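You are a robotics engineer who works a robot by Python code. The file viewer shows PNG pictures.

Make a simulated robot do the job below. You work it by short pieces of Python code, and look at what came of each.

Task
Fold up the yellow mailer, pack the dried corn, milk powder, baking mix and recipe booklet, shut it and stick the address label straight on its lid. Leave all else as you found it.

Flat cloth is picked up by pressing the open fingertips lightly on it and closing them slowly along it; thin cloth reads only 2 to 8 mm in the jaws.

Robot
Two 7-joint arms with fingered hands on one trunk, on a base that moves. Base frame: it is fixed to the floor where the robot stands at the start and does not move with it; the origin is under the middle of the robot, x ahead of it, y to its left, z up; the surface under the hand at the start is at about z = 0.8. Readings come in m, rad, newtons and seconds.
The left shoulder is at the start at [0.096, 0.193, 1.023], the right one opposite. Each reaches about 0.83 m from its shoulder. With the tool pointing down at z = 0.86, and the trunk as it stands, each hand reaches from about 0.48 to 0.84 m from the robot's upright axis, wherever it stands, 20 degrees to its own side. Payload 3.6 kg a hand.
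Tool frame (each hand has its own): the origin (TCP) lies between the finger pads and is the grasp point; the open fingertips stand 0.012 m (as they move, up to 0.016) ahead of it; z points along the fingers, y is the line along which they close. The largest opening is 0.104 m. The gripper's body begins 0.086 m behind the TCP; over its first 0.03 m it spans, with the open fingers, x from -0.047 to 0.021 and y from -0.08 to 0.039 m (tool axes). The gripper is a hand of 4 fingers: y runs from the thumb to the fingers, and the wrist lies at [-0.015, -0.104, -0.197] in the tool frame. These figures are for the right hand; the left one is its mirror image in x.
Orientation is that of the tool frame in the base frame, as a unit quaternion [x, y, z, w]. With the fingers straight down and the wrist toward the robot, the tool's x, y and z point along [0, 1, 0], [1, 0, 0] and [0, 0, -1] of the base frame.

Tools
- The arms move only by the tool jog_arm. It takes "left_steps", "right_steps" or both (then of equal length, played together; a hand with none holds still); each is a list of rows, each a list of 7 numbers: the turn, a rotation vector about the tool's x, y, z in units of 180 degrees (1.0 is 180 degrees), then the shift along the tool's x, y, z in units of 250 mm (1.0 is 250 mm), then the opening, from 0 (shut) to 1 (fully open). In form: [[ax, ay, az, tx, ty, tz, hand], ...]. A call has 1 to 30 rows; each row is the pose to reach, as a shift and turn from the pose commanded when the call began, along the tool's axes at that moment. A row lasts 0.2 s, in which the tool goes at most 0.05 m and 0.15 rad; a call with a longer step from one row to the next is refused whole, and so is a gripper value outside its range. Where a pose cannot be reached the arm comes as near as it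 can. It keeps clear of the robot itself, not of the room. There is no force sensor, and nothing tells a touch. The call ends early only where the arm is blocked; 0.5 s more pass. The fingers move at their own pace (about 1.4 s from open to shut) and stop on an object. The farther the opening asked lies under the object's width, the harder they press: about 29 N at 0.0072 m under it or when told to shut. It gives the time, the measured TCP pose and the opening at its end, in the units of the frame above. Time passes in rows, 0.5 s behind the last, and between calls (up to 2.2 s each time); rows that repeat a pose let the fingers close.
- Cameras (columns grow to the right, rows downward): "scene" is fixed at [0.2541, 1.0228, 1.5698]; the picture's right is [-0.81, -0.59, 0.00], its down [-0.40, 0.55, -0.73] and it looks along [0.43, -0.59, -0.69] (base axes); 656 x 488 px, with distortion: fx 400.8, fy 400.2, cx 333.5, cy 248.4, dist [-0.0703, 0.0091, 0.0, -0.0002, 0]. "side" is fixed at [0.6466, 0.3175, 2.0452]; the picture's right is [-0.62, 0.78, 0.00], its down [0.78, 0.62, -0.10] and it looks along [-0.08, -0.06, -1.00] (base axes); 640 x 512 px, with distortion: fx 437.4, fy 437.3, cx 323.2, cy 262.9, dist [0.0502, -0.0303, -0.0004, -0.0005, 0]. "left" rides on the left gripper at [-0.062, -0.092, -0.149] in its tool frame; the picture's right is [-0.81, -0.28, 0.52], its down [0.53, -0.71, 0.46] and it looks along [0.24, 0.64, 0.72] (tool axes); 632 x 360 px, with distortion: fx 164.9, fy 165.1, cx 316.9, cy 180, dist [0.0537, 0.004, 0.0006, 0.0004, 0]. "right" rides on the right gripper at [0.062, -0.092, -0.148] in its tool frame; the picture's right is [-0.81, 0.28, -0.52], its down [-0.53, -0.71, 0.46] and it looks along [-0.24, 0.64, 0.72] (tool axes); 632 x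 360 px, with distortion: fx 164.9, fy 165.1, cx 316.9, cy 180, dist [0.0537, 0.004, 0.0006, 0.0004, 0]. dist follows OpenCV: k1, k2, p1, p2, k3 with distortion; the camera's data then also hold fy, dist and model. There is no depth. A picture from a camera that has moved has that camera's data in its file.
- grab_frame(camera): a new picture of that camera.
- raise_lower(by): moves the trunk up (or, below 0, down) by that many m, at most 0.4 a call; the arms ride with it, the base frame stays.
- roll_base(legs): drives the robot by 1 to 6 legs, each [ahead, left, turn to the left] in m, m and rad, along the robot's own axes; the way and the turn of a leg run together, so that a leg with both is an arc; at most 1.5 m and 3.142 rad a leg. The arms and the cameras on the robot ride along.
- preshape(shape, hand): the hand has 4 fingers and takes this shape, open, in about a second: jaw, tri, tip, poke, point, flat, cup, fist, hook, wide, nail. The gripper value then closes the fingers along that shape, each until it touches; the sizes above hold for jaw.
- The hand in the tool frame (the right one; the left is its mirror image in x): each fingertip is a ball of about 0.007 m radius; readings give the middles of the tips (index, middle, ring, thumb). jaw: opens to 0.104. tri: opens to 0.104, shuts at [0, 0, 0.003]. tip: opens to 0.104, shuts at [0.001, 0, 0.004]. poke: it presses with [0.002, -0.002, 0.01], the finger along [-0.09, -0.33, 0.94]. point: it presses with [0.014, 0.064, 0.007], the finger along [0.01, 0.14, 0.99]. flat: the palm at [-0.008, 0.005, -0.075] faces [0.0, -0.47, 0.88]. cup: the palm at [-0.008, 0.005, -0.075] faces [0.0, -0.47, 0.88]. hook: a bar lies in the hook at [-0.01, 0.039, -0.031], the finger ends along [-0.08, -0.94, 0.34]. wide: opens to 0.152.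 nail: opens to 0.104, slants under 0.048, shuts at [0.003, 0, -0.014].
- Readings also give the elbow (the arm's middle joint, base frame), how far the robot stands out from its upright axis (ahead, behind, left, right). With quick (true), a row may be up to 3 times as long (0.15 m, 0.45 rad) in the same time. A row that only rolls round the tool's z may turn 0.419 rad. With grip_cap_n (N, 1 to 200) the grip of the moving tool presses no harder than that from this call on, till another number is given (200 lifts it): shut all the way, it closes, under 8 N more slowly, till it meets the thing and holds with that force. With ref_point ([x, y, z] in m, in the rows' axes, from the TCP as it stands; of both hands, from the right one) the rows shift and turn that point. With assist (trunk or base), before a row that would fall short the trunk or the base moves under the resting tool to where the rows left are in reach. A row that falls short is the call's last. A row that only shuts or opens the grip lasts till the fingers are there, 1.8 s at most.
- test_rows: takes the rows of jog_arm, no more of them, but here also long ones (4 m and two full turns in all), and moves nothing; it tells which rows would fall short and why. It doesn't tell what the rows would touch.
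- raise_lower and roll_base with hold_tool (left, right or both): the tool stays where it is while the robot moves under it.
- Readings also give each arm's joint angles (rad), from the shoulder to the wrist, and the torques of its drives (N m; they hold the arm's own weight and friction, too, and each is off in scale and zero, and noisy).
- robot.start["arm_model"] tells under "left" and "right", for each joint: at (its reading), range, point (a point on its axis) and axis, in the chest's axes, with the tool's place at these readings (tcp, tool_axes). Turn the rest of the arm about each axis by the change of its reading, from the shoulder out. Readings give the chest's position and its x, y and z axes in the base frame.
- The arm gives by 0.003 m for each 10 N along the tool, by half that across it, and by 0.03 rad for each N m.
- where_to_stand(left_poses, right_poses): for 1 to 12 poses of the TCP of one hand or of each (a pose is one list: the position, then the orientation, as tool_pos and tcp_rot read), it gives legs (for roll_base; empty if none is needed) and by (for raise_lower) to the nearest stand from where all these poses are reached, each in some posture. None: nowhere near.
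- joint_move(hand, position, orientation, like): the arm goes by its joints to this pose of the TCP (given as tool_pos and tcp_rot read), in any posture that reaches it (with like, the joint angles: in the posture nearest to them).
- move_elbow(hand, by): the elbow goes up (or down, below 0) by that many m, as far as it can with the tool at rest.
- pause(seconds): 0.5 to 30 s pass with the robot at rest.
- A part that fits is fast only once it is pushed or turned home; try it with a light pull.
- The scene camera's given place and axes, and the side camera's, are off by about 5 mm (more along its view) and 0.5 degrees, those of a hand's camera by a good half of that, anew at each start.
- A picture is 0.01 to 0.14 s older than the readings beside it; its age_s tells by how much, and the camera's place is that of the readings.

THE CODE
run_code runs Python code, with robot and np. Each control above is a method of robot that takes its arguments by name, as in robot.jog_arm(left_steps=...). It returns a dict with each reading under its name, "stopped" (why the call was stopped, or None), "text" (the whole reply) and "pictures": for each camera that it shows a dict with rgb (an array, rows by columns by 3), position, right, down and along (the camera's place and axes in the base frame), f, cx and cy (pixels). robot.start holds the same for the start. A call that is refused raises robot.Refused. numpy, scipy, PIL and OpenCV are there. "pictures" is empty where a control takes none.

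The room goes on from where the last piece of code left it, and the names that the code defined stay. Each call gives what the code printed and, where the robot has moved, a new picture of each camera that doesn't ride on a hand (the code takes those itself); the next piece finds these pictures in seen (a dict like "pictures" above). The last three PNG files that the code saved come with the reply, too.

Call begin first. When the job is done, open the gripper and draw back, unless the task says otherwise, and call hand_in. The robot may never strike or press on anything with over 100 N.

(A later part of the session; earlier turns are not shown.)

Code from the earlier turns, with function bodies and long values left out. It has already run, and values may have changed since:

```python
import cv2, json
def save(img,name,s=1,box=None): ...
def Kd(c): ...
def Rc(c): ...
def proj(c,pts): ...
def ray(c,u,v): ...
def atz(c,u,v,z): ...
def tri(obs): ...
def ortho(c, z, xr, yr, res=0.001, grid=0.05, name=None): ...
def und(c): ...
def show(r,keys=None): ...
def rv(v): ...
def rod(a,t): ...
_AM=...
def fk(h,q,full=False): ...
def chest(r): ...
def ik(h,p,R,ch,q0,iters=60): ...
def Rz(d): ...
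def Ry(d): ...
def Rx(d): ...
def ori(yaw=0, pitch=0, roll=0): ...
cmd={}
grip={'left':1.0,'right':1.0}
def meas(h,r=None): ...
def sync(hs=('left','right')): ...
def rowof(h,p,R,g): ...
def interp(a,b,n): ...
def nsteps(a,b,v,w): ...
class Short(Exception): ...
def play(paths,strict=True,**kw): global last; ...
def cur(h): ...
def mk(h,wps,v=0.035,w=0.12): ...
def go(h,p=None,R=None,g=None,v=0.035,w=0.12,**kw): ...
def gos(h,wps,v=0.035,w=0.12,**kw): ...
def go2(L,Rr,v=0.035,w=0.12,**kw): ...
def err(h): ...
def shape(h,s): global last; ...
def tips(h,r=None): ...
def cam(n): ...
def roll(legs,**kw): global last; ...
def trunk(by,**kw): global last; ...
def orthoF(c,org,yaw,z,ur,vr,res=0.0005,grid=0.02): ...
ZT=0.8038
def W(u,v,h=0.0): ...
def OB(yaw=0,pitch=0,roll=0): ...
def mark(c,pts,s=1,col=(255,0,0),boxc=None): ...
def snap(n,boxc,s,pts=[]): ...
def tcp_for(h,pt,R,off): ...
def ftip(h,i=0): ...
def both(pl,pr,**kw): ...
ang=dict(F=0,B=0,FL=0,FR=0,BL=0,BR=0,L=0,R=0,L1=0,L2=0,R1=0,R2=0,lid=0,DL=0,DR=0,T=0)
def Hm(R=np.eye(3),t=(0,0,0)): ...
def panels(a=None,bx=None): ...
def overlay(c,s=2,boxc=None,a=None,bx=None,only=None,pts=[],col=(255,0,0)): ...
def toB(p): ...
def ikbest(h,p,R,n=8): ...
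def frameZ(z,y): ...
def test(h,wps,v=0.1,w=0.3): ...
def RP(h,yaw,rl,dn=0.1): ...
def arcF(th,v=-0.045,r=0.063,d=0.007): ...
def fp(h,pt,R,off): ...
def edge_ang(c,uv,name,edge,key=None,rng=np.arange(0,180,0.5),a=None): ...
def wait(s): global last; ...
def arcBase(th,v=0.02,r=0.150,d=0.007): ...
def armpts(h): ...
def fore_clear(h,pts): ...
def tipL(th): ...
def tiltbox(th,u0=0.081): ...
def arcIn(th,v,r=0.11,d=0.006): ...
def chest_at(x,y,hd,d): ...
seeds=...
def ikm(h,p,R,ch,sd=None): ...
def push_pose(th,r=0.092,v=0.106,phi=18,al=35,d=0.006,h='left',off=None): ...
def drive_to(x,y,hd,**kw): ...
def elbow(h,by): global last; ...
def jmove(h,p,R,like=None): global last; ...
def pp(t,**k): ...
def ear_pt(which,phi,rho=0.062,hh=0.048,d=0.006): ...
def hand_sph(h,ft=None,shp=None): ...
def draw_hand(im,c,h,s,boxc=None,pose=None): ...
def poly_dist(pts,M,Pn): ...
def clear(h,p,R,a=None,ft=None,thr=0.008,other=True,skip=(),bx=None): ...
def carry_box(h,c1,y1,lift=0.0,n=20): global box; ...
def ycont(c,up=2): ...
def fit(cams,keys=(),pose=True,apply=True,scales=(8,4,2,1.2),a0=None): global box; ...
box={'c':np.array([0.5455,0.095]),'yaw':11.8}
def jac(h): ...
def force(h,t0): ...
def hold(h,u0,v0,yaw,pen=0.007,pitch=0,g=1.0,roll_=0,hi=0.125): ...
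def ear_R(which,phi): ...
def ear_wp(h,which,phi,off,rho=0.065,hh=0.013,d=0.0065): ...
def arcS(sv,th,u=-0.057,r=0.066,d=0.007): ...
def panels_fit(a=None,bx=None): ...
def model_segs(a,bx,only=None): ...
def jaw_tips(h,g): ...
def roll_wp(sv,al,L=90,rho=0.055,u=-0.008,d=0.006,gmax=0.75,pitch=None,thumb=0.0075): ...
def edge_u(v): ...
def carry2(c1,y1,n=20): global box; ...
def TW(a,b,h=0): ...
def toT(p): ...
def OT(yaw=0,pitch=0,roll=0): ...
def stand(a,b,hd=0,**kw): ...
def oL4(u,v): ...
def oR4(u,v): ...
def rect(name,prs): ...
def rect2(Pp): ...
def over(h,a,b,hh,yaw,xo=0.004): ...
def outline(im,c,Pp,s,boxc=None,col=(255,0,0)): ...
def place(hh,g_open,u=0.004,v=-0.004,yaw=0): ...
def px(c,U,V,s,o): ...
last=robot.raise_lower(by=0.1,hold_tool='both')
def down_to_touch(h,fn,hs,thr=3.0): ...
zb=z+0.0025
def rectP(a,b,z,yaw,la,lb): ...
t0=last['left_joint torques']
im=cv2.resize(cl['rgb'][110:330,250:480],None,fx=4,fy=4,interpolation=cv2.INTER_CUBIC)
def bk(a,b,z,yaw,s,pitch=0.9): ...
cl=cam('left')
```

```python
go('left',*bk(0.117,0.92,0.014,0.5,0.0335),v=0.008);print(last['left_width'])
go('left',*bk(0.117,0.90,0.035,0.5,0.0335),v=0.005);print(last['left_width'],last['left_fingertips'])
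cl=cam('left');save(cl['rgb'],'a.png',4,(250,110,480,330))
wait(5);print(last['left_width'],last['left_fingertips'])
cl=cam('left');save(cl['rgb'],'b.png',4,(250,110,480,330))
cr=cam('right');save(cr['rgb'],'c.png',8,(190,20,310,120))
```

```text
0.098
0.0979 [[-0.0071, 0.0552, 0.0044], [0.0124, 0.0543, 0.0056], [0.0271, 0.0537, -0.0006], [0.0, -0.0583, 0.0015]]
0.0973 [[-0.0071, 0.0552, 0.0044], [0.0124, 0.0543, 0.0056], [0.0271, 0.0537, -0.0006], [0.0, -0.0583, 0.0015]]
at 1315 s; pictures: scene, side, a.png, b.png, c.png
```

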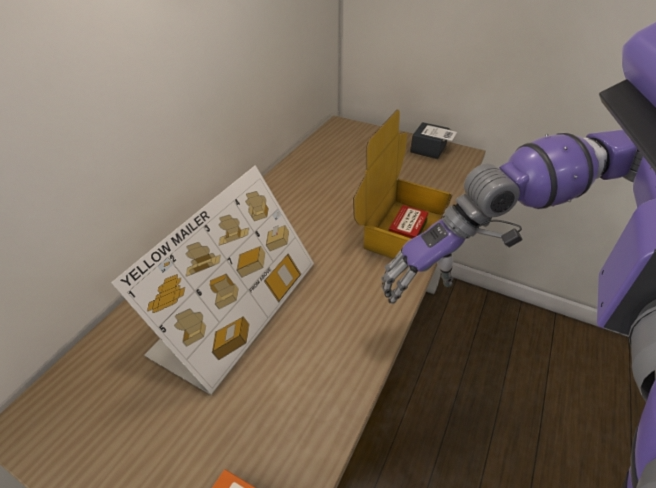

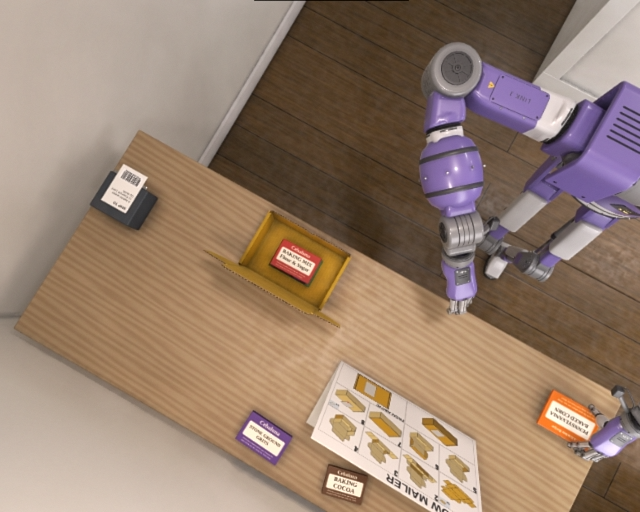

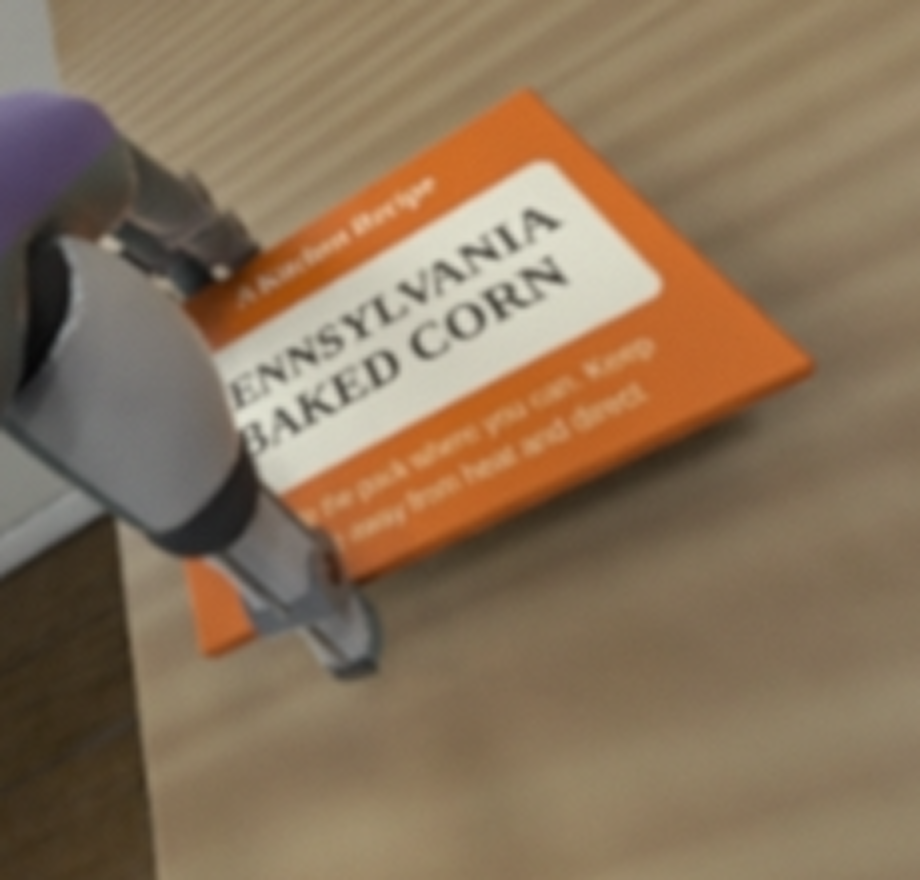

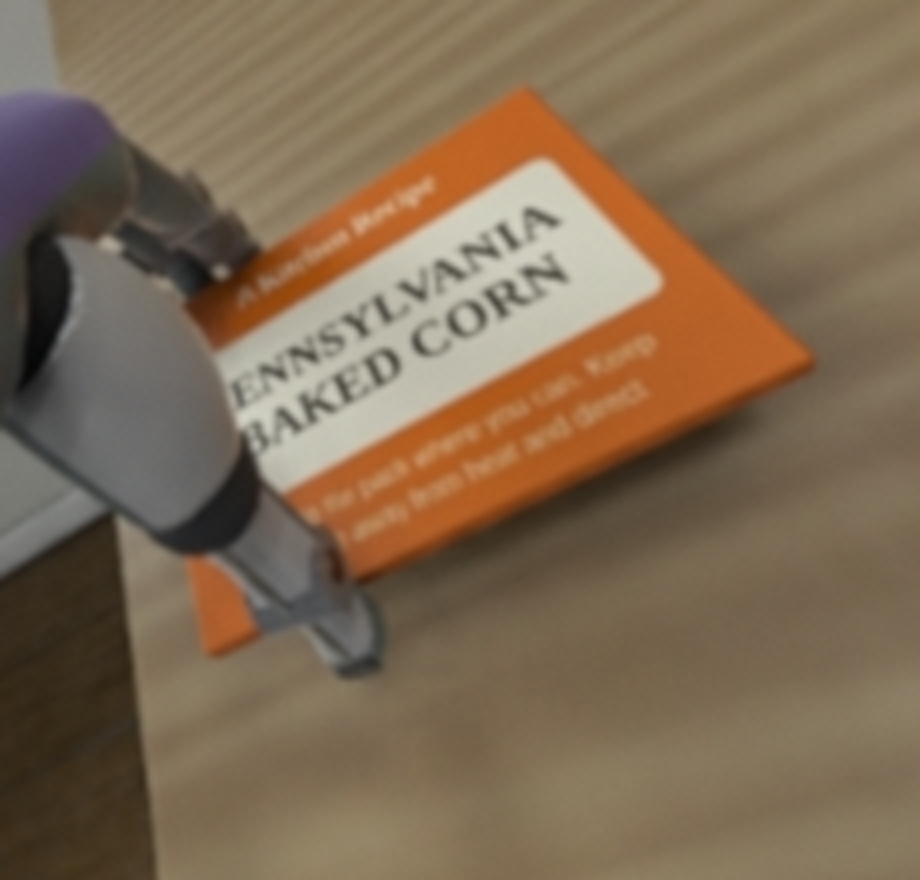

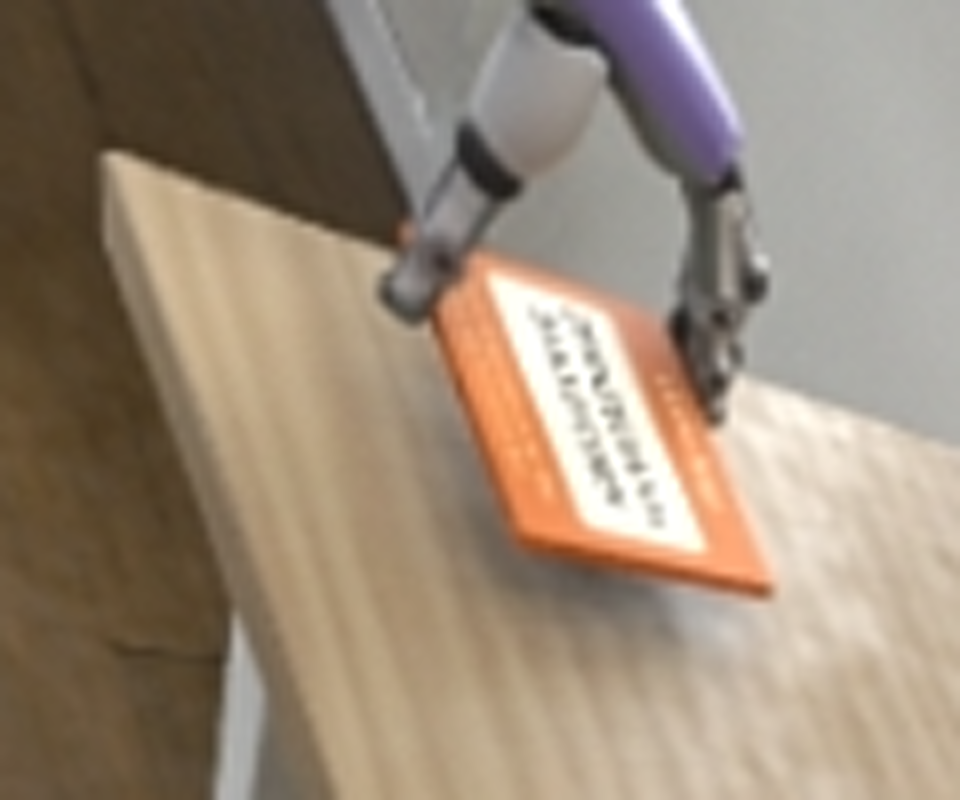

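```python
go('left',*bk(0.10,0.78,0.035,0.5,0.0335),v=0.012);print(last['left_width'])
stand(-0.40,0.25);print(last['left_width']);sync(['left','right']);grip['left']=0
print(toT(cmd['left'][0]))
go('left',*bk(0.095,0.33,0.125,0.5,0.0335),v=0.01);print(last['left_width'],last['left_fingertips'])
stand(-0.40,0.0);print(last['left_width']);sync(['left','right']);grip['left']=0
print(toT(cmd['left'][0]));show(last)
cl=cam('left');save(cl['rgb'],'a.png',2)
```

```text
0.0967
base [0.061, 0.2942, 0.159] None
0.0966
[0.10055549 0.38597657 0.0335    ]
0.0974 [[-0.0062, 0.0537, 0.0043], [0.0123, 0.0542, 0.0046], [0.0271, 0.0537, -0.0006], [0.0003, -0.0585, 0.0022]]
base [0.0993, 0.0451, 0.146] None
0.0965
[0.09631498 0.10592726 0.1262    ]
left [0.5743 0.2234 0.93  ] [0.653 0.757 0.006 0.004] w 0.0965 q [ 1.14  0.64 -0.9   2.1   0.44 -1.61  1.01] elb [0.3  0.44 1.04]
right [ 0.5147 -0.1504  0.9925] [ 0.32   0.947 -0.001  0.002] w 0.1018 q [ 0.37  1.67 -0.13  2.3   1.57 -0.73 -0.06] elb [ 0.26 -0.44  1.25]
chest [0.1392, 0.0513, 1.2284] 23.3 trav [-0.449, 0.087] base [0.0993, 0.0451, 0.146] stop None
at 1327 s; pictures: scene, side, a.png
```

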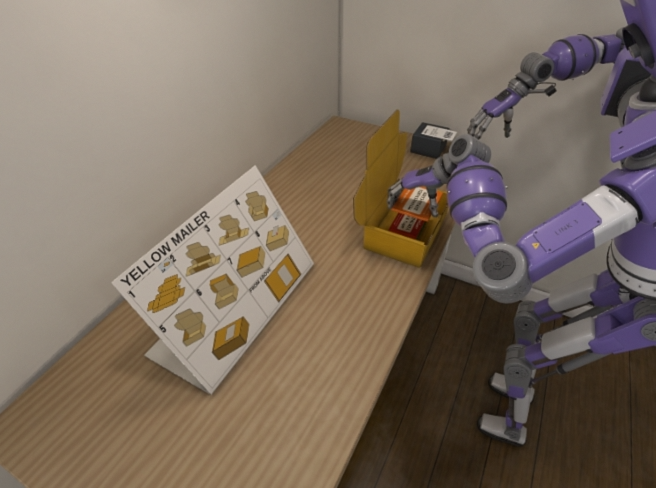

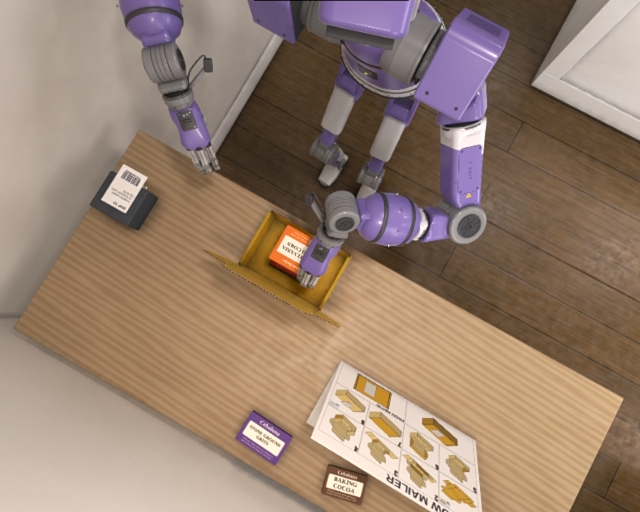

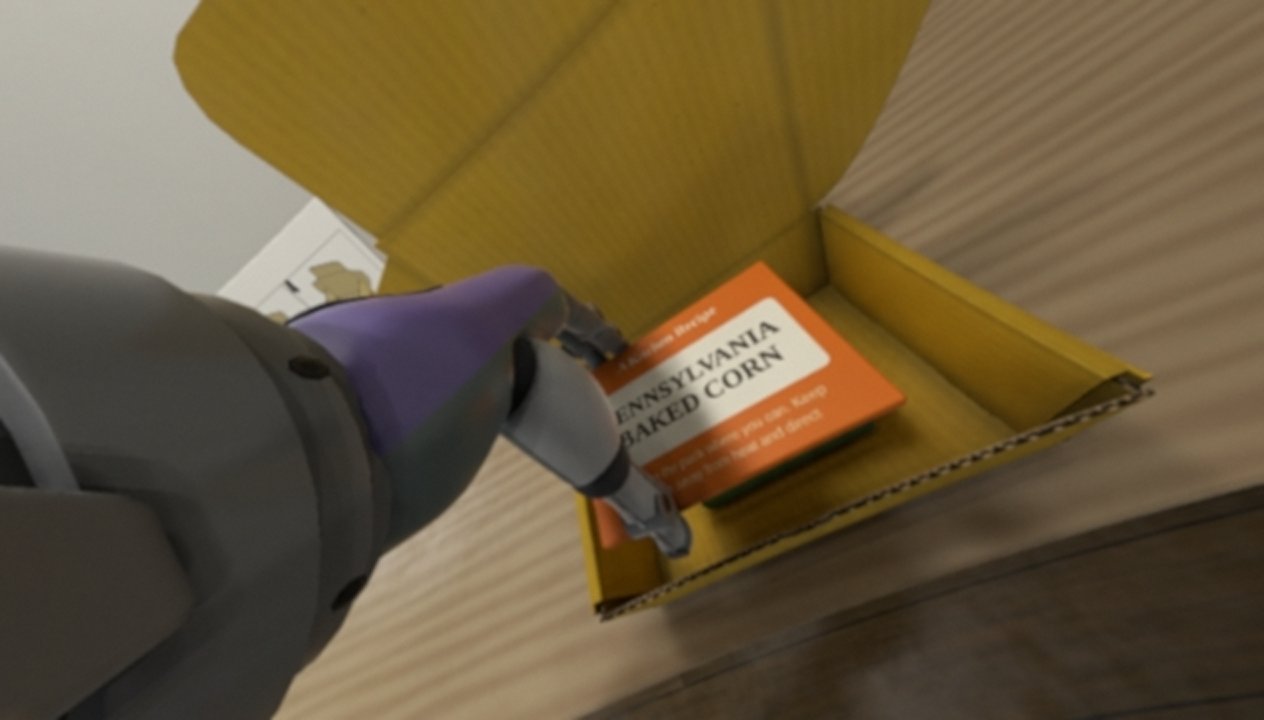

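```python
fn=lambda z:(W(0.001,0.032,z),OB(0,0.9))
go('left',*fn(0.12),v=0.01);print(err('left'))
go('left',*fn(0.07),v=0.008)
z=down_to_touch('left',fn,[0.058,0.051,0.048,0.046,0.044,0.0425],thr=2.5)
print(last['left_width'],np.round(toB(tips('left')),4))
cl=cam('left');save(cl['rgb'],'a.png',3,(230,90,480,310))
```

```text
(array([ 0.9,  1. , -0.5]), array([0.1, 0.1, 0. ]))
0.051 [ 0.2  1.5 -1.8] [ 0.1 -0.  -0.1]
0.048 [ 0.9  0.3 -0.5] [-2.2  1.4  1.7]
0.046 [ 0.1  1.5 -0. ] [ 0.6 -0.3 -0.9]
0.044 [1.2 1.4 0.8] [ 0.3  0.4 -2.5]
0.0425 [1.5 1.2 2. ] [-0.8  0.1 -4.3]
0.0982 [[ 0.0588  0.0271  0.0406]
 [ 0.0567  0.0434  0.0413]
 [ 0.0569  0.0594  0.0447]
 [-0.0558  0.0333  0.0416]]
at 1334 s; pictures: scene, side, a.png
```

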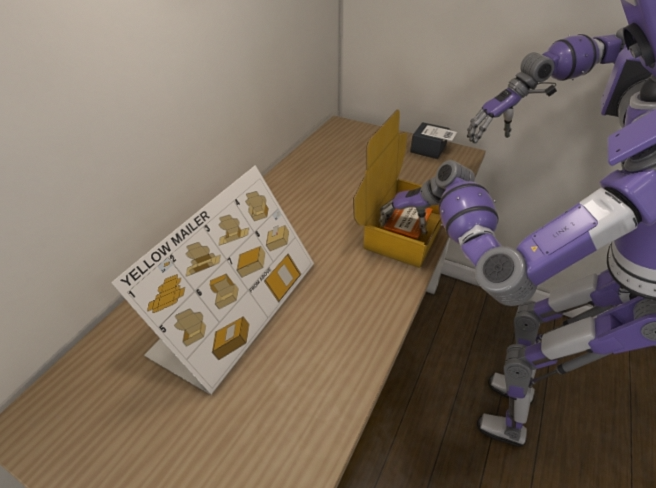

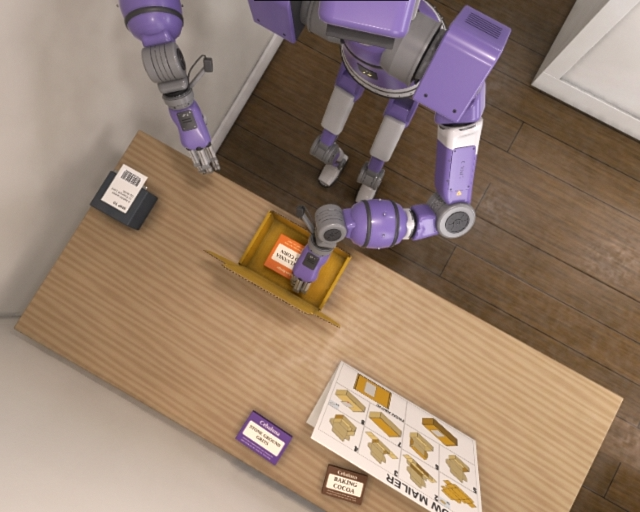

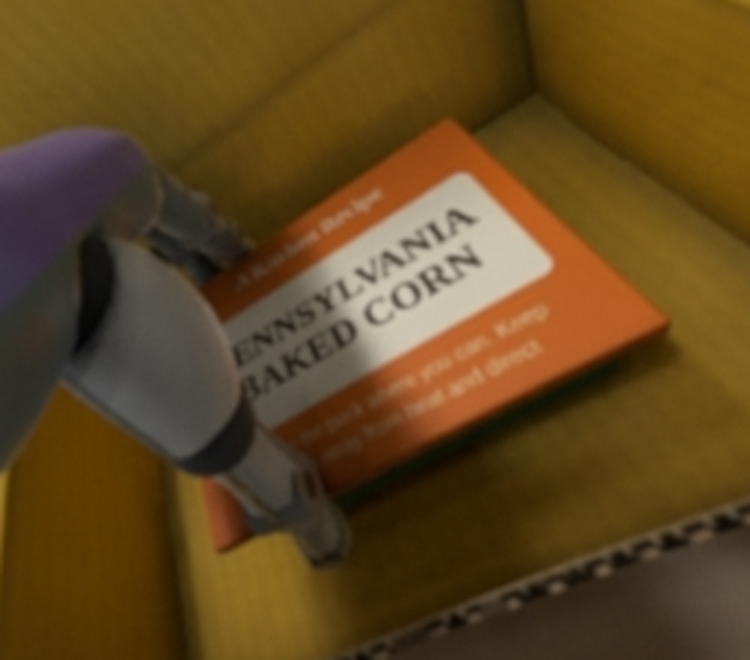

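```python
go('left',*fn(0.044),v=0.004)
go('left',g=0.72,grip_cap_n=200);go('left',g=0.72);print(last['left_width'])
go('left',*fn(0.075),v=0.006);go('left',W(-0.02,0.032,0.14),OB(0),v=0.015)
shape('left','jaw');sync(['left'])
go('left',W(-0.06,0.16,0.17),OB(-30),v=0.03)
cl=cam('left');save(cl['rgb'],'a.png',2)
sc=cam('scene');save(sc['rgb'],'b.png',5,(100,160,320,400))
print(ang,box)
```

```text
0.1088
{'F': 86.09211035580782, 'B': 85.28232464471125, 'FL': 90, 'FR': 90, 'BL': 90, 'BR': 90, 'L': 90, 'R': 90, 'L1': 90, 'L2': 90, 'R1': 90, 'R2': 90, 'lid': 2.79230139178842, 'DL': 0, 'DR': 0, 'T': 0} {'c': array([0.60050773, 0.17953446]), 'yaw': np.float64(8.961563281166423)}
at 1343 s; pictures: scene, side, a.png, b.png
```

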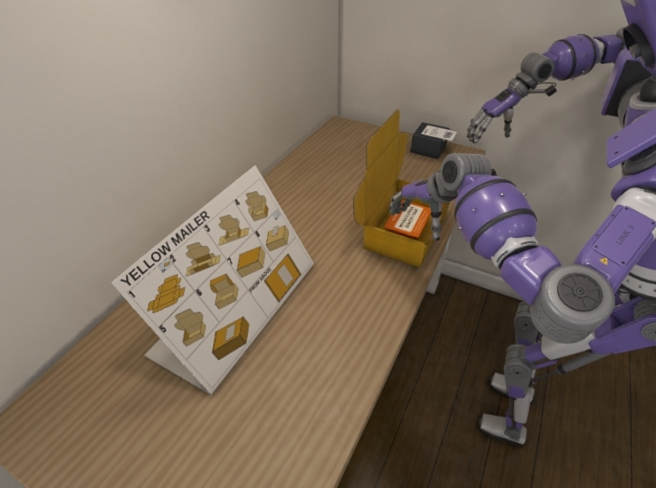

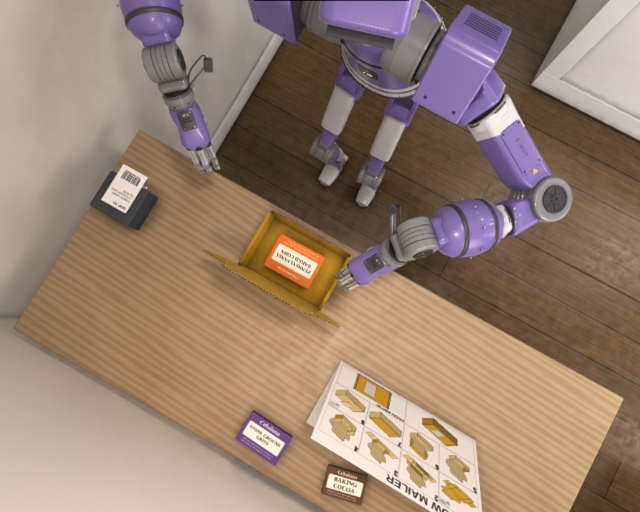

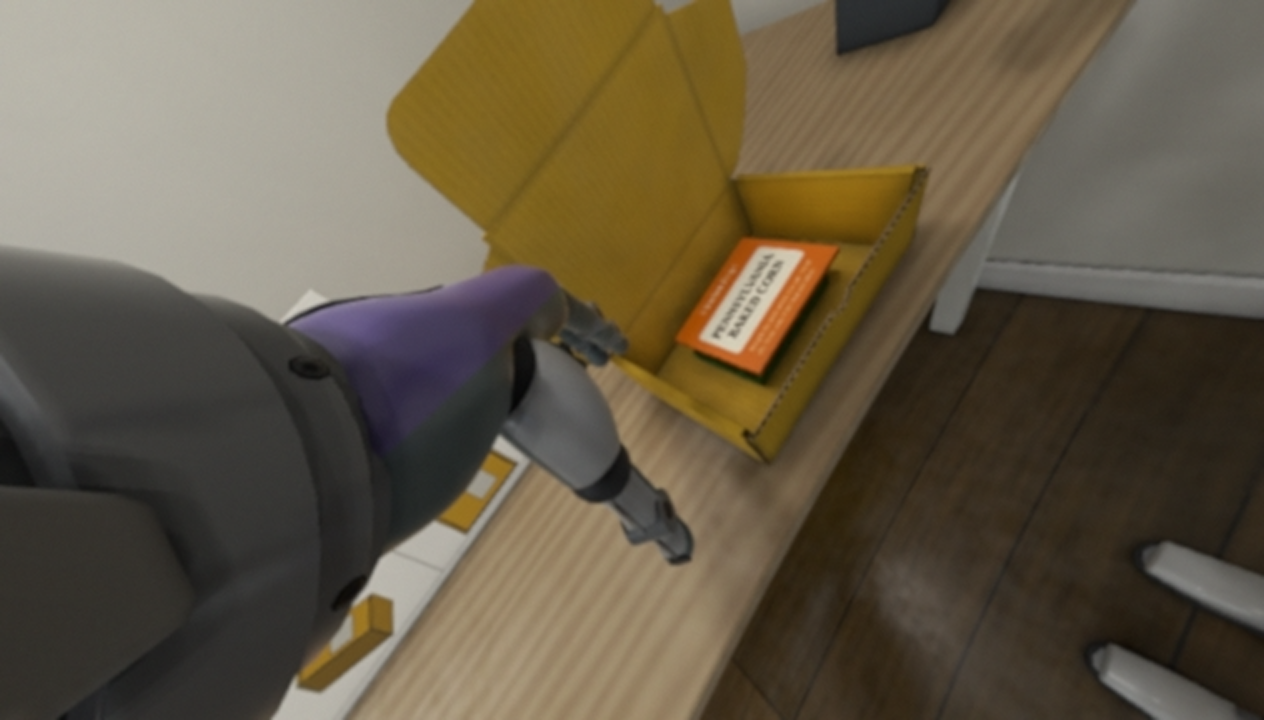

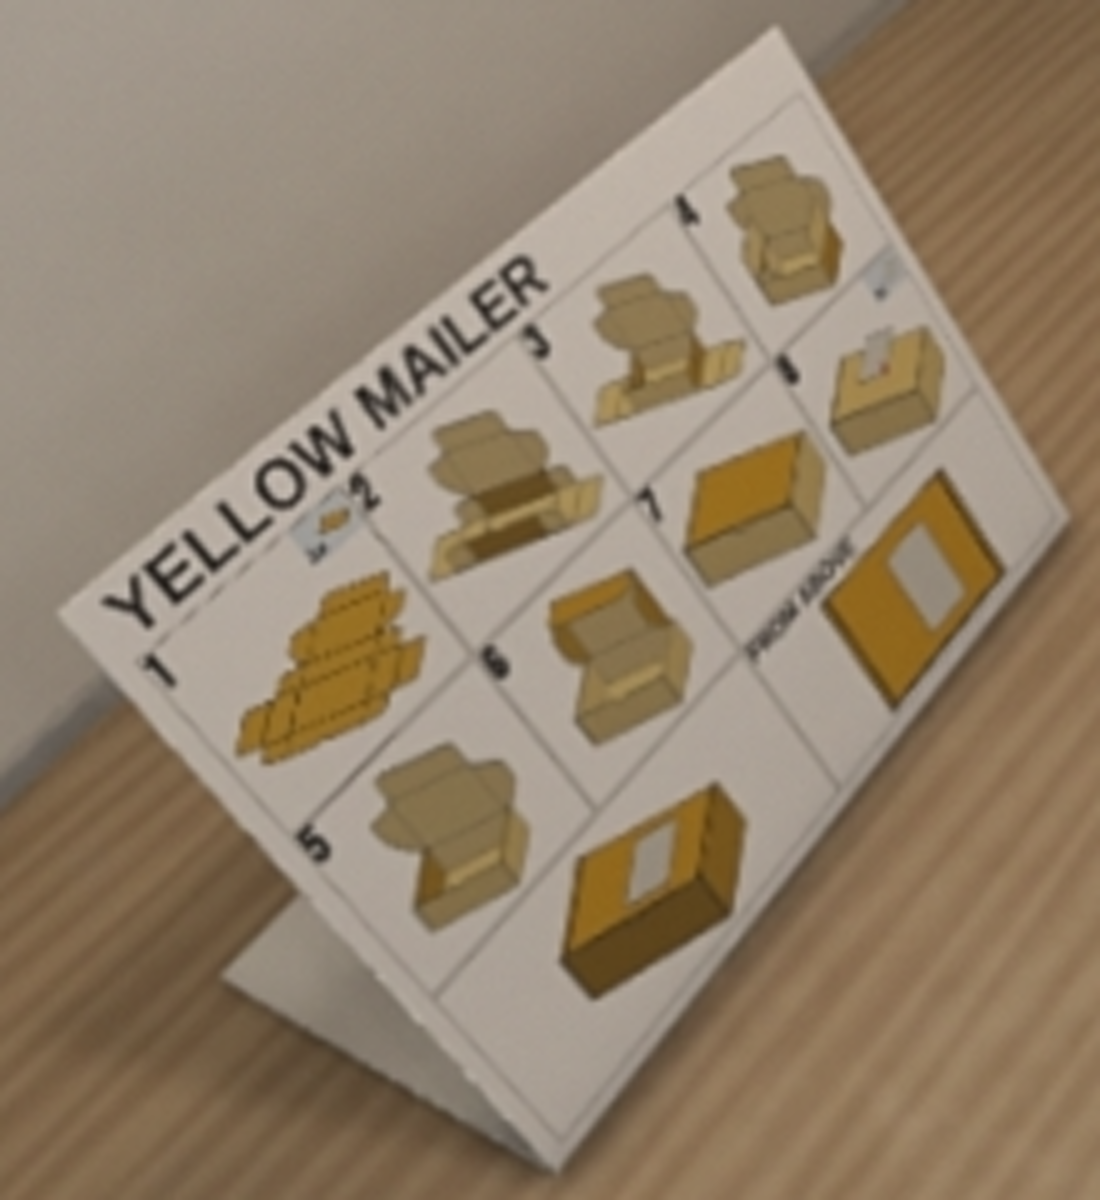

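```python
print(seeds); print(_AM['left']['rng'])
def Rf(h,yaw,dn):
    s=1 if h=='left' else -1;d=np.radians(dn)
    return Rz(box['yaw']+s*yaw)@frameZ([np.cos(d),0,-np.sin(d)],[0,s,0])
def dust_wp(h,th,s_=0.06,rho=0.047,yaw=-90,dn=10,lid=None,g=1.0,d=0.0075):
    sg=1 if h=='left' else -1;n='DL' if sg>0 else 'DR';a={n:th}
    if lid is not None:a['lid']=lid
    M=panels(a)[n][0];pt=(M@np.array([s_,sg*rho,-d,1]))[:3];R=Rf(h,yaw,dn)
    return (pt-R@np.array([sg*0.011,0.007+0.052*g,0.004]),R),a
for A in [-0.30,-0.36,-0.42]:
  s=TW(A,0.059)
  for d in [0.2,0.1]:
    ch=chest_at(s[0],s[1],8.9,d)
    for dn in [10,30]:
        print(A,d,dn,[ikm('left',*dust_wp('left',th,yaw=y,dn=dn)[0],ch)[:2] for th,y in [(0,-90),(90,-75)]])
```

```text
[[1.4, 1.07, -0.85, 2.1, 1.45, -1.2, -0.1], [1.6, 1.1, -1.2, 2.1, 0.9, -1.1, 0.7], [1.5, 0.6, -1.2, 1.1, 2.3, -1.1, -1.5], [1, 0.8, -0.5, 1.2, 1, -1, 0.5], [0.8, 0.6, -0.5, 1.2, 0, 0.8, 0], [0.5, 0.8, -1.3, 1.7, -2, -1.2, 1.7]]
[[-1.15192  2.96706]
 [-0.40143  2.56563]
 [-2.56563  2.56563]
 [ 0.03491  2.51327]
 [-2.86234  2.86234]
 [-2.00713  2.00713]
 [-3.00197  3.00197]]
-0.3 0.2 10 [(0.7, array([ 1.11,  1.26, -1.38,  1.81,  0.5 ,  0.47,  2.01])), (0.29, array([ 0.02,  0.83, -0.23,  2.22,  1.05, -0.13,  1.04]))]
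-0.3 0.2 30 [(0.51, array([ 0.73,  1.26, -0.76,  2.  ,  1.88, -0.27,  0.41])), (0.11, array([ 0.71,  1.28, -0.99,  2.4 , -0.18, -0.52,  2.46]))]
-0.3 0.1 10 [(0.4, array([ 0.39,  0.89,  0.11,  2.12,  1.91, -0.68,  0.53])), (-0.09, array([ 0.17,  1.3 , -0.2 ,  2.51, -0.56, -0.28,  3.  ]))]
-0.3 0.1 30 [(0.27, array([ 1.08,  1.5 , -0.77,  2.24,  1.79, -0.29,  0.79])), (-0.38, array([ 1.34,  1.47, -1.15,  2.51,  0.3 , -0.45,  2.3 ]))]
-0.36 0.2 10 [(0.92, array([ 0.54,  0.62, -0.11,  1.6 ,  1.92, -0.84,  0.16])), (0.45, array([ 0.3 ,  0.84, -0.38,  2.06,  1.05, -0.14,  1.12]))]
-0.36 0.2 30 [(0.73, array([ 0.87,  1.07, -0.75,  1.79,  1.84, -0.44,  0.41])), (0.29, array([ 0.92,  1.17, -1.05,  2.22,  0.08, -0.47,  2.27]))]
-0.36 0.1 10 [(0.6, array([ 1.79,  1.34, -1.65,  1.91,  0.36,  0.36,  2.38])), (0.13, array([ 0.39,  0.71, -0.03,  2.38,  0.94, -0.58,  1.32]))]
-0.36 0.1 30 [(0.48, array([ 1.88,  1.36, -1.54,  2.03,  1.99, -0.3 ,  0.63])), (0.04, array([ 0.86,  1.18, -0.49,  2.48,  0.61, -0.74,  1.89]))]
-0.42 0.2 10 [(0.93, array([ 0.76,  0.53, -0.16,  1.33,  1.88, -0.93,  0.1 ])), (0.65, array([ 0.86,  1.  , -0.99,  1.87,  1.84,  0.14,  0.59]))]
-0.42 0.2 30 [(0.98, array([ 0.83,  0.66, -0.31,  1.53,  1.52, -0.88,  0.38])), (0.5, array([ 0.71,  0.86, -0.59,  2.02,  0.67, -0.56,  1.48]))]
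-0.42 0.1 10 [(0.84, array([ 0.91,  0.68, -0.12,  1.67,  1.78, -0.89,  0.5 ])), (0.33, array([ 0.65,  0.77, -0.22,  2.18,  0.96, -0.51,  1.37]))]
-0.42 0.1 30 [(0.72, array([ 1.62,  1.17, -1.16,  1.79,  1.94, -0.47,  0.61])), (0.25, array([ 1.33,  1.17, -0.93,  2.26,  0.65, -0.64,  1.93]))]
at 1343 s; pictures: none, as the robot has not moved
```

```python
def mir(p,R):
    # mirror a right-hand pose about the box's mid plane, to test it with the left arm model
    Rb=Rz(box['yaw']);q=toB(p)*[1,-1,1];Rm=Rb@np.diag([1,-1,1])@Rb.T@R@np.diag([-1,1,1]);return W(*q),Rm
def chk(h,p,R,A=-0.42,d=0.2):
    s=TW(A,0.059);ch=chest_at(s[0],s[1],box['yaw'],d)
    return ikm('left',*(mir(p,R) if h=='right' else (p,R)),ch)
print('hold',chk('right',W(0,0,0.05),OB(90)),chk('right',W(0,0,0.05),OB(70)),chk('right',W(0,0,0.14),OB(90)))
def prop_wp(h,lid,s_=0.11,yaw=0,dn=5,flip=False):
    M=panels({'lid':lid})['lid'][0];pt=(M@np.array([s_,0,0.0085,1]))[:3];R=Rf(h,yaw,dn)
    if flip:R=R@np.diag([-1,-1,1])
    return pt-R@np.array([0,0,0.0035]),R
for fl in (False,True):
    for dn in (0,15): print('prop',fl,dn,chk('right',*prop_wp('right',10,dn=dn,flip=fl)))
def tuck_wp(h,lid,th,rho=0.055,tilt=0,pitch=0,v0=0,d=0.0085):
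    sg=1 if h=='left' else -1
    M=panels({'lid':lid,'T':th})['T'][0];pt=(M@np.array([rho,v0,-d,1]))[:3]
    R=Rz(box['yaw'])@Ry(tilt)@Rz(-box['yaw'])@OB(-sg*90,pitch)
    return pt-R@np.array([-sg*0.003,0,0.0035]),R
for lid,th,tilt in [(3,0,0),(3,0,-30),(10,50,0),(10,50,-30),(10,100,0),(10,100,-30),(35,72,-30),(58,104,-60),(66,101,-60)]:
    p,R=tuck_wp('left',lid,th,tilt=tilt);print('tuck',lid,th,tilt,np.round(toB(p),3),np.round(Rz(-box['yaw'])@R[:,2],2),chk('left',p,R),chk('left',p,R,d=0.28)[0])
```

```text
hold (0.79, array([ 1.64,  0.38, -1.59,  1.17,  1.9 , -0.91, -1.01]), array([-0.2 ,  0.29,  0.32])) (0.87, array([ 1.54,  0.47, -1.47,  1.39,  1.47, -0.81, -0.41]), array([-0.21,  0.31,  0.3 ])) (0.85, array([ 1.8 ,  0.44, -1.56,  1.31,  1.92, -1.01, -0.86]), array([-0.19,  0.31,  0.37]))
prop False 0 (0.01, array([ 0.88, -0.21, -0.84,  1.25, -1.33, -1.52,  2.99]), array([-0.32,  0.11,  0.16]))
prop False 15 (0.22, array([ 1.07, -0.1 , -1.04,  1.37, -0.86, -1.78,  2.79]), array([-0.28,  0.14,  0.19]))
prop True 0 (0.71, array([ 1.2 ,  0.61, -1.29,  1.8 , -0.71, -0.47,  0.09]), array([-0.28,  0.35,  0.23]))
prop True 15 (0.65, array([ 1.52,  0.65, -1.54,  1.86, -0.21, -0.57,  0.07]), array([-0.24,  0.36,  0.3 ]))
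tuck 3 0 0 [0.106 0.    0.298] [ 0.  0. -1.] (-0.11, array([ 1.95, -0.  , -0.82,  0.43,  1.46, -1.6 , -1.15]), array([-0.18,  0.14,  0.46])) -0.21
tuck 3 0 -30 [0.103 0.    0.299] [ 0.5  -0.   -0.87] (0.84, array([ 2.05,  0.44, -1.51,  1.31,  1.73, -0.88, -0.91]), array([-0.19,  0.3 ,  0.44])) 0.81
tuck 10 50 0 [0.036 0.    0.281] [ 0.  0. -1.] (0.73, array([ 2.02,  0.35, -1.46,  1.09,  2.04, -1.28, -0.87]), array([-0.18,  0.28,  0.44])) 0.71
tuck 10 50 -30 [0.034 0.    0.282] [ 0.5  -0.   -0.87] (0.82, array([ 2.06,  0.59, -1.57,  1.69,  1.55, -0.82, -0.61]), array([-0.21,  0.35,  0.44])) 0.88
tuck 10 100 0 [0.021 0.    0.236] [ 0.  0. -1.] (0.8, array([ 1.95,  0.4 , -1.49,  1.22,  2.  , -1.18, -0.84]), array([-0.18,  0.29,  0.41])) 0.76
tuck 10 100 -30 [0.019 0.    0.237] [ 0.5  -0.   -0.87] (0.74, array([ 2.01,  0.62, -1.63,  1.77,  1.42, -0.74, -0.52]), array([-0.21,  0.36,  0.43])) 0.82
tuck 35 72 -30 [-0.047  0.     0.219] [ 0.5  -0.   -0.87] (0.46, array([ 2.11,  0.69, -1.8 ,  2.05,  1.18, -0.67, -0.17]), array([-0.22,  0.37,  0.45])) 0.54
tuck 58 104 -60 [-0.07  -0.     0.133] [ 0.87  0.   -0.5 ] (0.28, array([ 1.05,  0.71, -1.23,  2.24,  0.04, -0.84, -0.32]), array([-0.32,  0.38,  0.22])) 0.43
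tuck 66 101 -60 [-0.078  0.     0.112] [ 0.87  0.   -0.5 ] (0.3, array([ 0.99,  0.71, -1.24,  2.21, -0.04, -0.8 , -0.31]), array([-0.33,  0.38,  0.21])) 0.46
at 1343 s; pictures: none, as the robot has not moved
```

```python
for yaw in (30,45,60):
    M=panels({'lid':8})['lid'][0];pt=(M@np.array([0.115,0,0.0085,1]))[:3];R=Rf('right',-yaw,-3);p=pt-R@np.array([0.006,0.059,0.004]);print(yaw,chk('right',p,R))
go('left',W(-0.08,0.20,0.17),OB(-45),v=0.03)
stand(-0.42,0.059,0.4);sync(['left','right']);show(last)
go('right',W(-0.05,-0.14,0.17),OB(60),v=0.03);show(last)
cl=cam('left');cr=cam('right');sc=cam('scene');sd=cam('side')
fit([cl,cr,sc,sd],['B','F','lid'])
save(overlay(cl,2),'a.png');save(overlay(cr,2),'b.png')
```

```text
30 (0.08, array([ 0.69, -0.  , -0.84,  1.61, -1.24, -1.01,  2.92]), array([-0.37,  0.17,  0.12]))
45 (0.34, array([ 0.52,  0.03, -0.6 ,  1.77, -1.04, -0.54,  2.66]), array([-0.42,  0.19,  0.11]))
60 (0.57, array([ 0.53,  0.17, -0.51,  1.82, -0.37, -0.28,  2.17]), array([-0.41,  0.24,  0.11]))
base [0.0673, 0.1025, 0.144] None
left [0.4615 0.4185 0.975 ] [0.892 0.452 0.    0.001] w 0.1013 q [ 0.93  1.35 -0.57  2.1   1.48 -1.   -0.16] elb [0.12 0.61 1.16]
right [ 0.4861 -0.096   0.9919] [ 0.32   0.947 -0.001  0.001] w 0.1018 q [ 0.37  1.67 -0.13  2.3   1.57 -0.73 -0.06] elb [ 0.23 -0.38  1.25]
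chest [0.1102, 0.1046, 1.2275] 23.3 trav [-0.449, 0.087] base [0.0673, 0.1025, 0.144] stop None
left [0.4614 0.4187 0.9751] [0.892 0.452 0.    0.001] w 0.1013 q [ 0.93  1.35 -0.56  2.11  1.48 -1.   -0.16] elb [0.12 0.61 1.16]
right [0.5734 0.036  0.9759] [0.18  0.984 0.001 0.   ] w 0.1018 q [ 1.17  0.77 -0.61  1.9   1.3  -1.4  -0.29] elb [ 0.36 -0.26  1.06]
chest [0.111, 0.1069, 1.2272] 23.6 trav [-0.449, 0.087] base [0.0672, 0.1029, 0.144] stop None
fit c [0.6003 0.1774] yaw 9.20 d(u,v)mm [-0.5 -2.1] {'B': 83.7, 'F': 86.3, 'lid': 4.3} n [432, 483, 309, 252] rms 0.66
at 1347 s; pictures: scene, side, a.png, b.png
```

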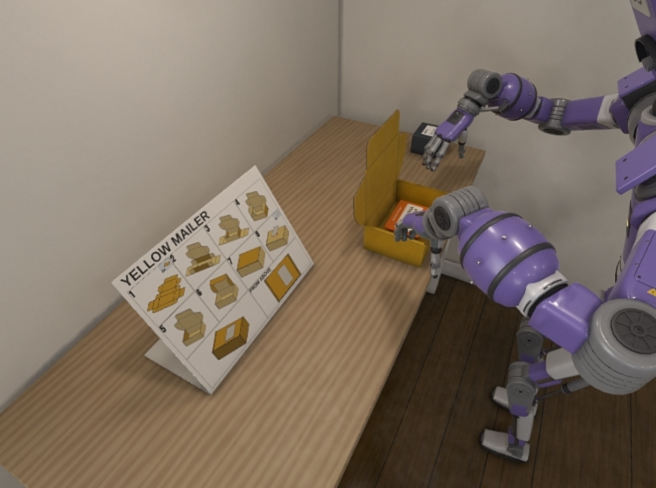

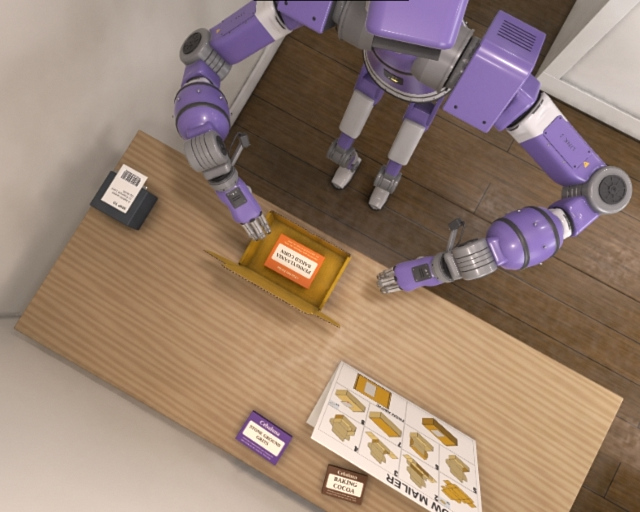

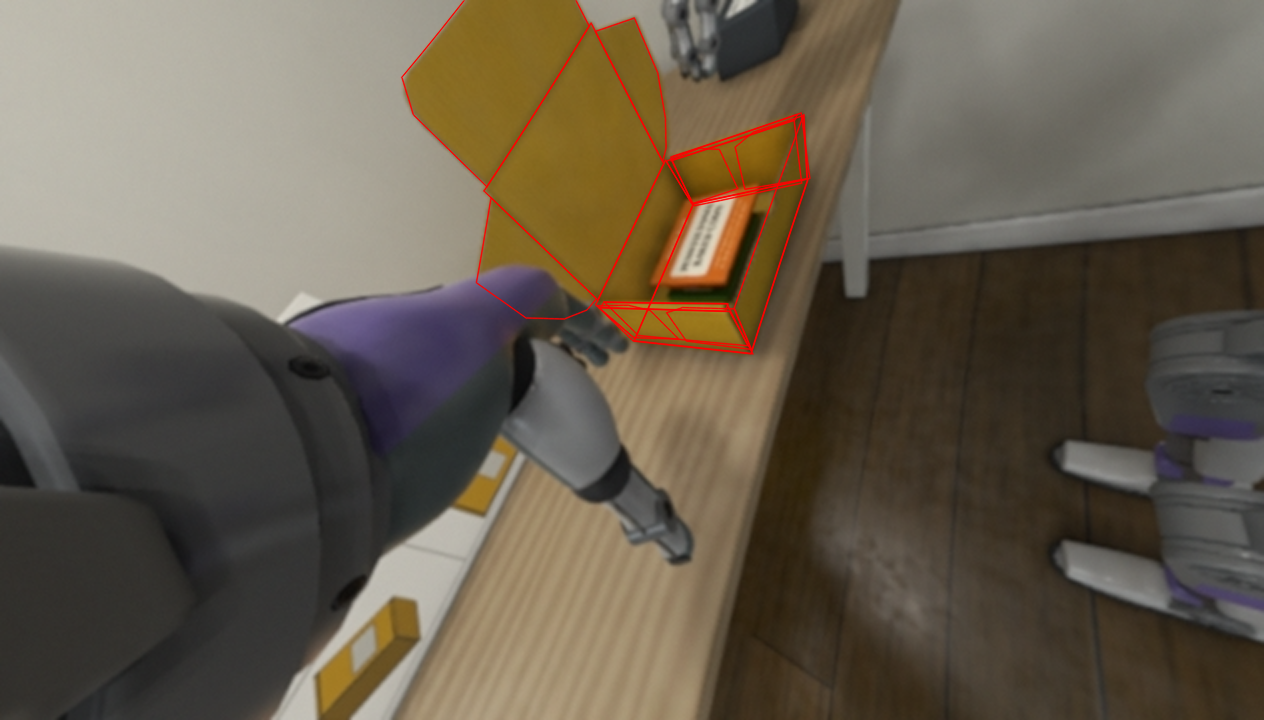

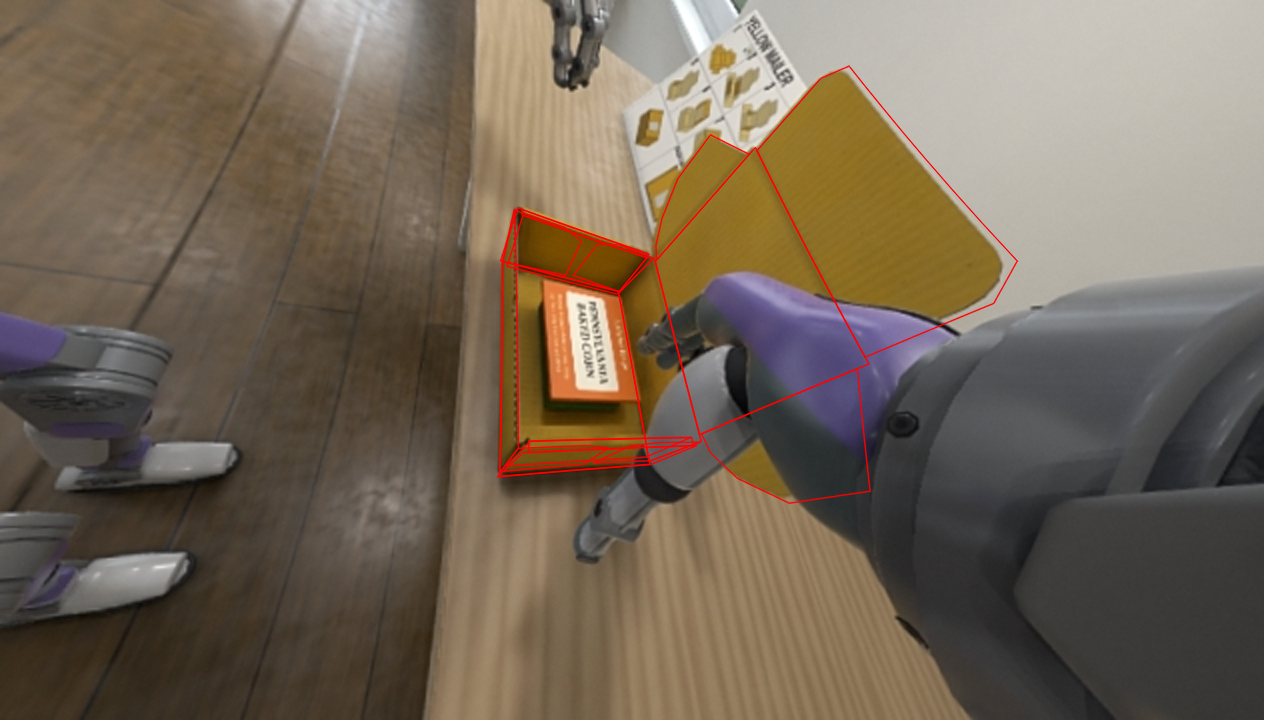

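```python
def press_stack(h,pen=0.006):
    s=1 if h=='right' else -1;fn=lambda z:(W(-0.008,0,z),OB(s*85))
    go(h,*fn(0.15),g=0.8,v=0.03);print('clear',clear(h,*fn(0.05),ft=jaw_tips(h,0.8),thr=0.012))
    go(h,*fn(0.066),v=0.02);go(h,*fn(0.063),v=0.004);t0=last[h+'_joint torques']
    go(h,*fn(0.055-pen),v=0.004);print('press',err(h),force(h,t0),np.round(toB(tips(h))[:,2],4));return t0
t0r=press_stack('right')
(p0,R0_),a0=dust_wp('left',0,yaw=-90,dn=20,d=0.014)
pa=p0+Rz(box['yaw'])@[0,0.055,0]
for th in [0,20,45,70,90]:
    (p,R),a=dust_wp('left',th,yaw=-90+th/6,dn=20);print(th,np.round(toB(p),3),clear('left',p,R,a=a))
pm=W(-0.03,0.24,0.17)
test('left',[(pm,R0_,1),(pa,R0_,1),(p0,R0_,1)]+[(*dust_wp('left',th,yaw=-90+th/6,dn=20)[0],1) for th in (30,60,90)])
```

```text
clear []
press (array([-1.6,  2.4,  8.3]), array([ 0.6, -0.2,  0.4])) [  0.   -0.5 -13.4] [0.0536 0.0553 0.056  0.0538]
0 [0.04  0.162 0.152] ['DL-f0 -7']
20 [0.024 0.158 0.152] ['DL-f0 -2']
45 [0.006 0.146 0.153] ['DL-tip0 -3']
70 [-0.007  0.126  0.154] ['DL-tip0 -3']
90 [-0.012  0.107  0.154] ['DL-tip0 -4']
10 every row is in reach
left fingertips at the last pose, as now bent (base frame): [[0.626, 0.301, 0.964], [0.625, 0.306, 0.947], [0.622, 0.315, 0.934], [0.517, 0.257, 0.959]]
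at 1352 s; pictures: scene, side
```

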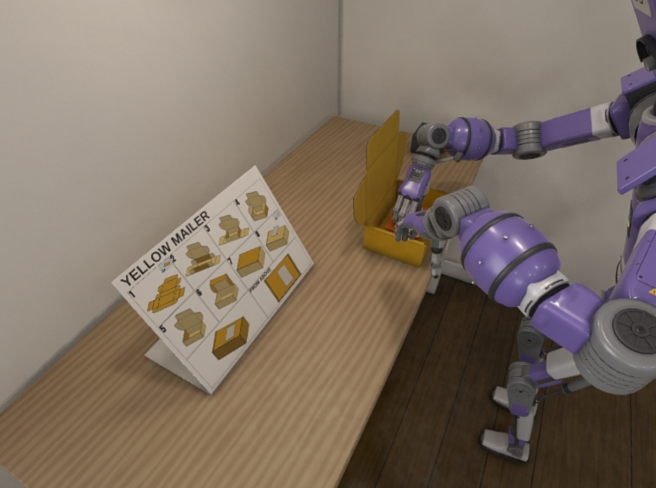

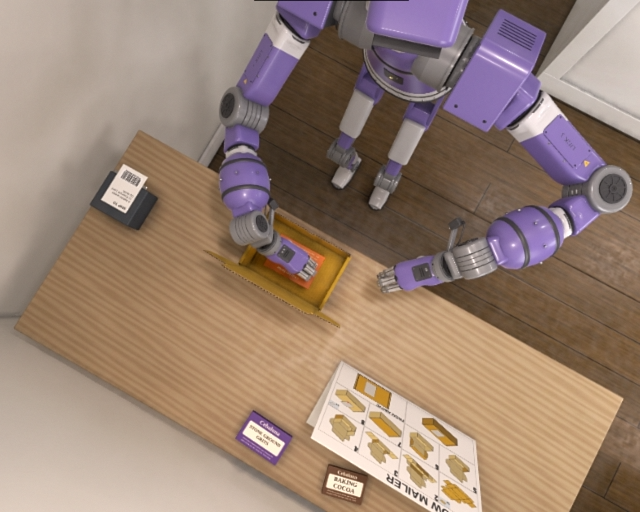

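```python
go('right',W(-0.008,0,0.047),v=0.004);print(force('right',t0r))
def dw(h,th,**k):
    k={'s_':0.054,'rho':0.046,'dn':12,**k};return dust_wp(h,th,yaw=-90+min(th,90)/6,**k)[0]
p0,R0_=dw('left',0,d=0.02);pa=p0+Rz(box['yaw'])@[0,0.055,0]
gos('left',[(pm,R0_,1),(pa,R0_,1)],v=0.03);print(err('left'));go('left',p0,v=0.015);show(last);t0=last['left_joint torques']
gos('left',[(*dw('left',th),1) for th in (0,15,30,45)],v=0.006);print(err('left'),force('left',t0))
cl=cam('left');cr=cam('right');sc=cam('scene');sd=cam('side')
save(overlay(cl,2,a={'DL':45}),'a.png');save(overlay(sd,5,(190,190,390,350),a={'DL':45},only=['lid','DL','T','DR']),'b.png')
```

```text
[ -0.5   0.1 -20.9]
(array([-1.3, -0.7, -0.5]), array([-0. , -0.1, -0.3]))
left [0.6251 0.3471 0.951 ] [ 0.504  0.591 -0.408  0.479] w 0.1013 q [ 0.89  0.72 -0.51  1.3   2.22 -0.72 -0.04] elb [0.21 0.51 1.01]
right [0.5924 0.1803 0.8622] [-0.038  0.999  0.009  0.005] w 0.0843 q [ 1.24  0.31 -0.85  1.32  1.26 -1.28 -0.86] elb [ 0.41 -0.12  1.03]
chest [0.1088, 0.1056, 1.2274] 23.3 trav [-0.449, 0.087] base [0.0672, 0.1028, 0.144] stop None
(array([ 1.9,  3.6, -0.1]), array([0.2, 0.1, 0.7])) [-9.9  2.4  0.5]
at 1361 s; pictures: scene, side, a.png, b.png
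```

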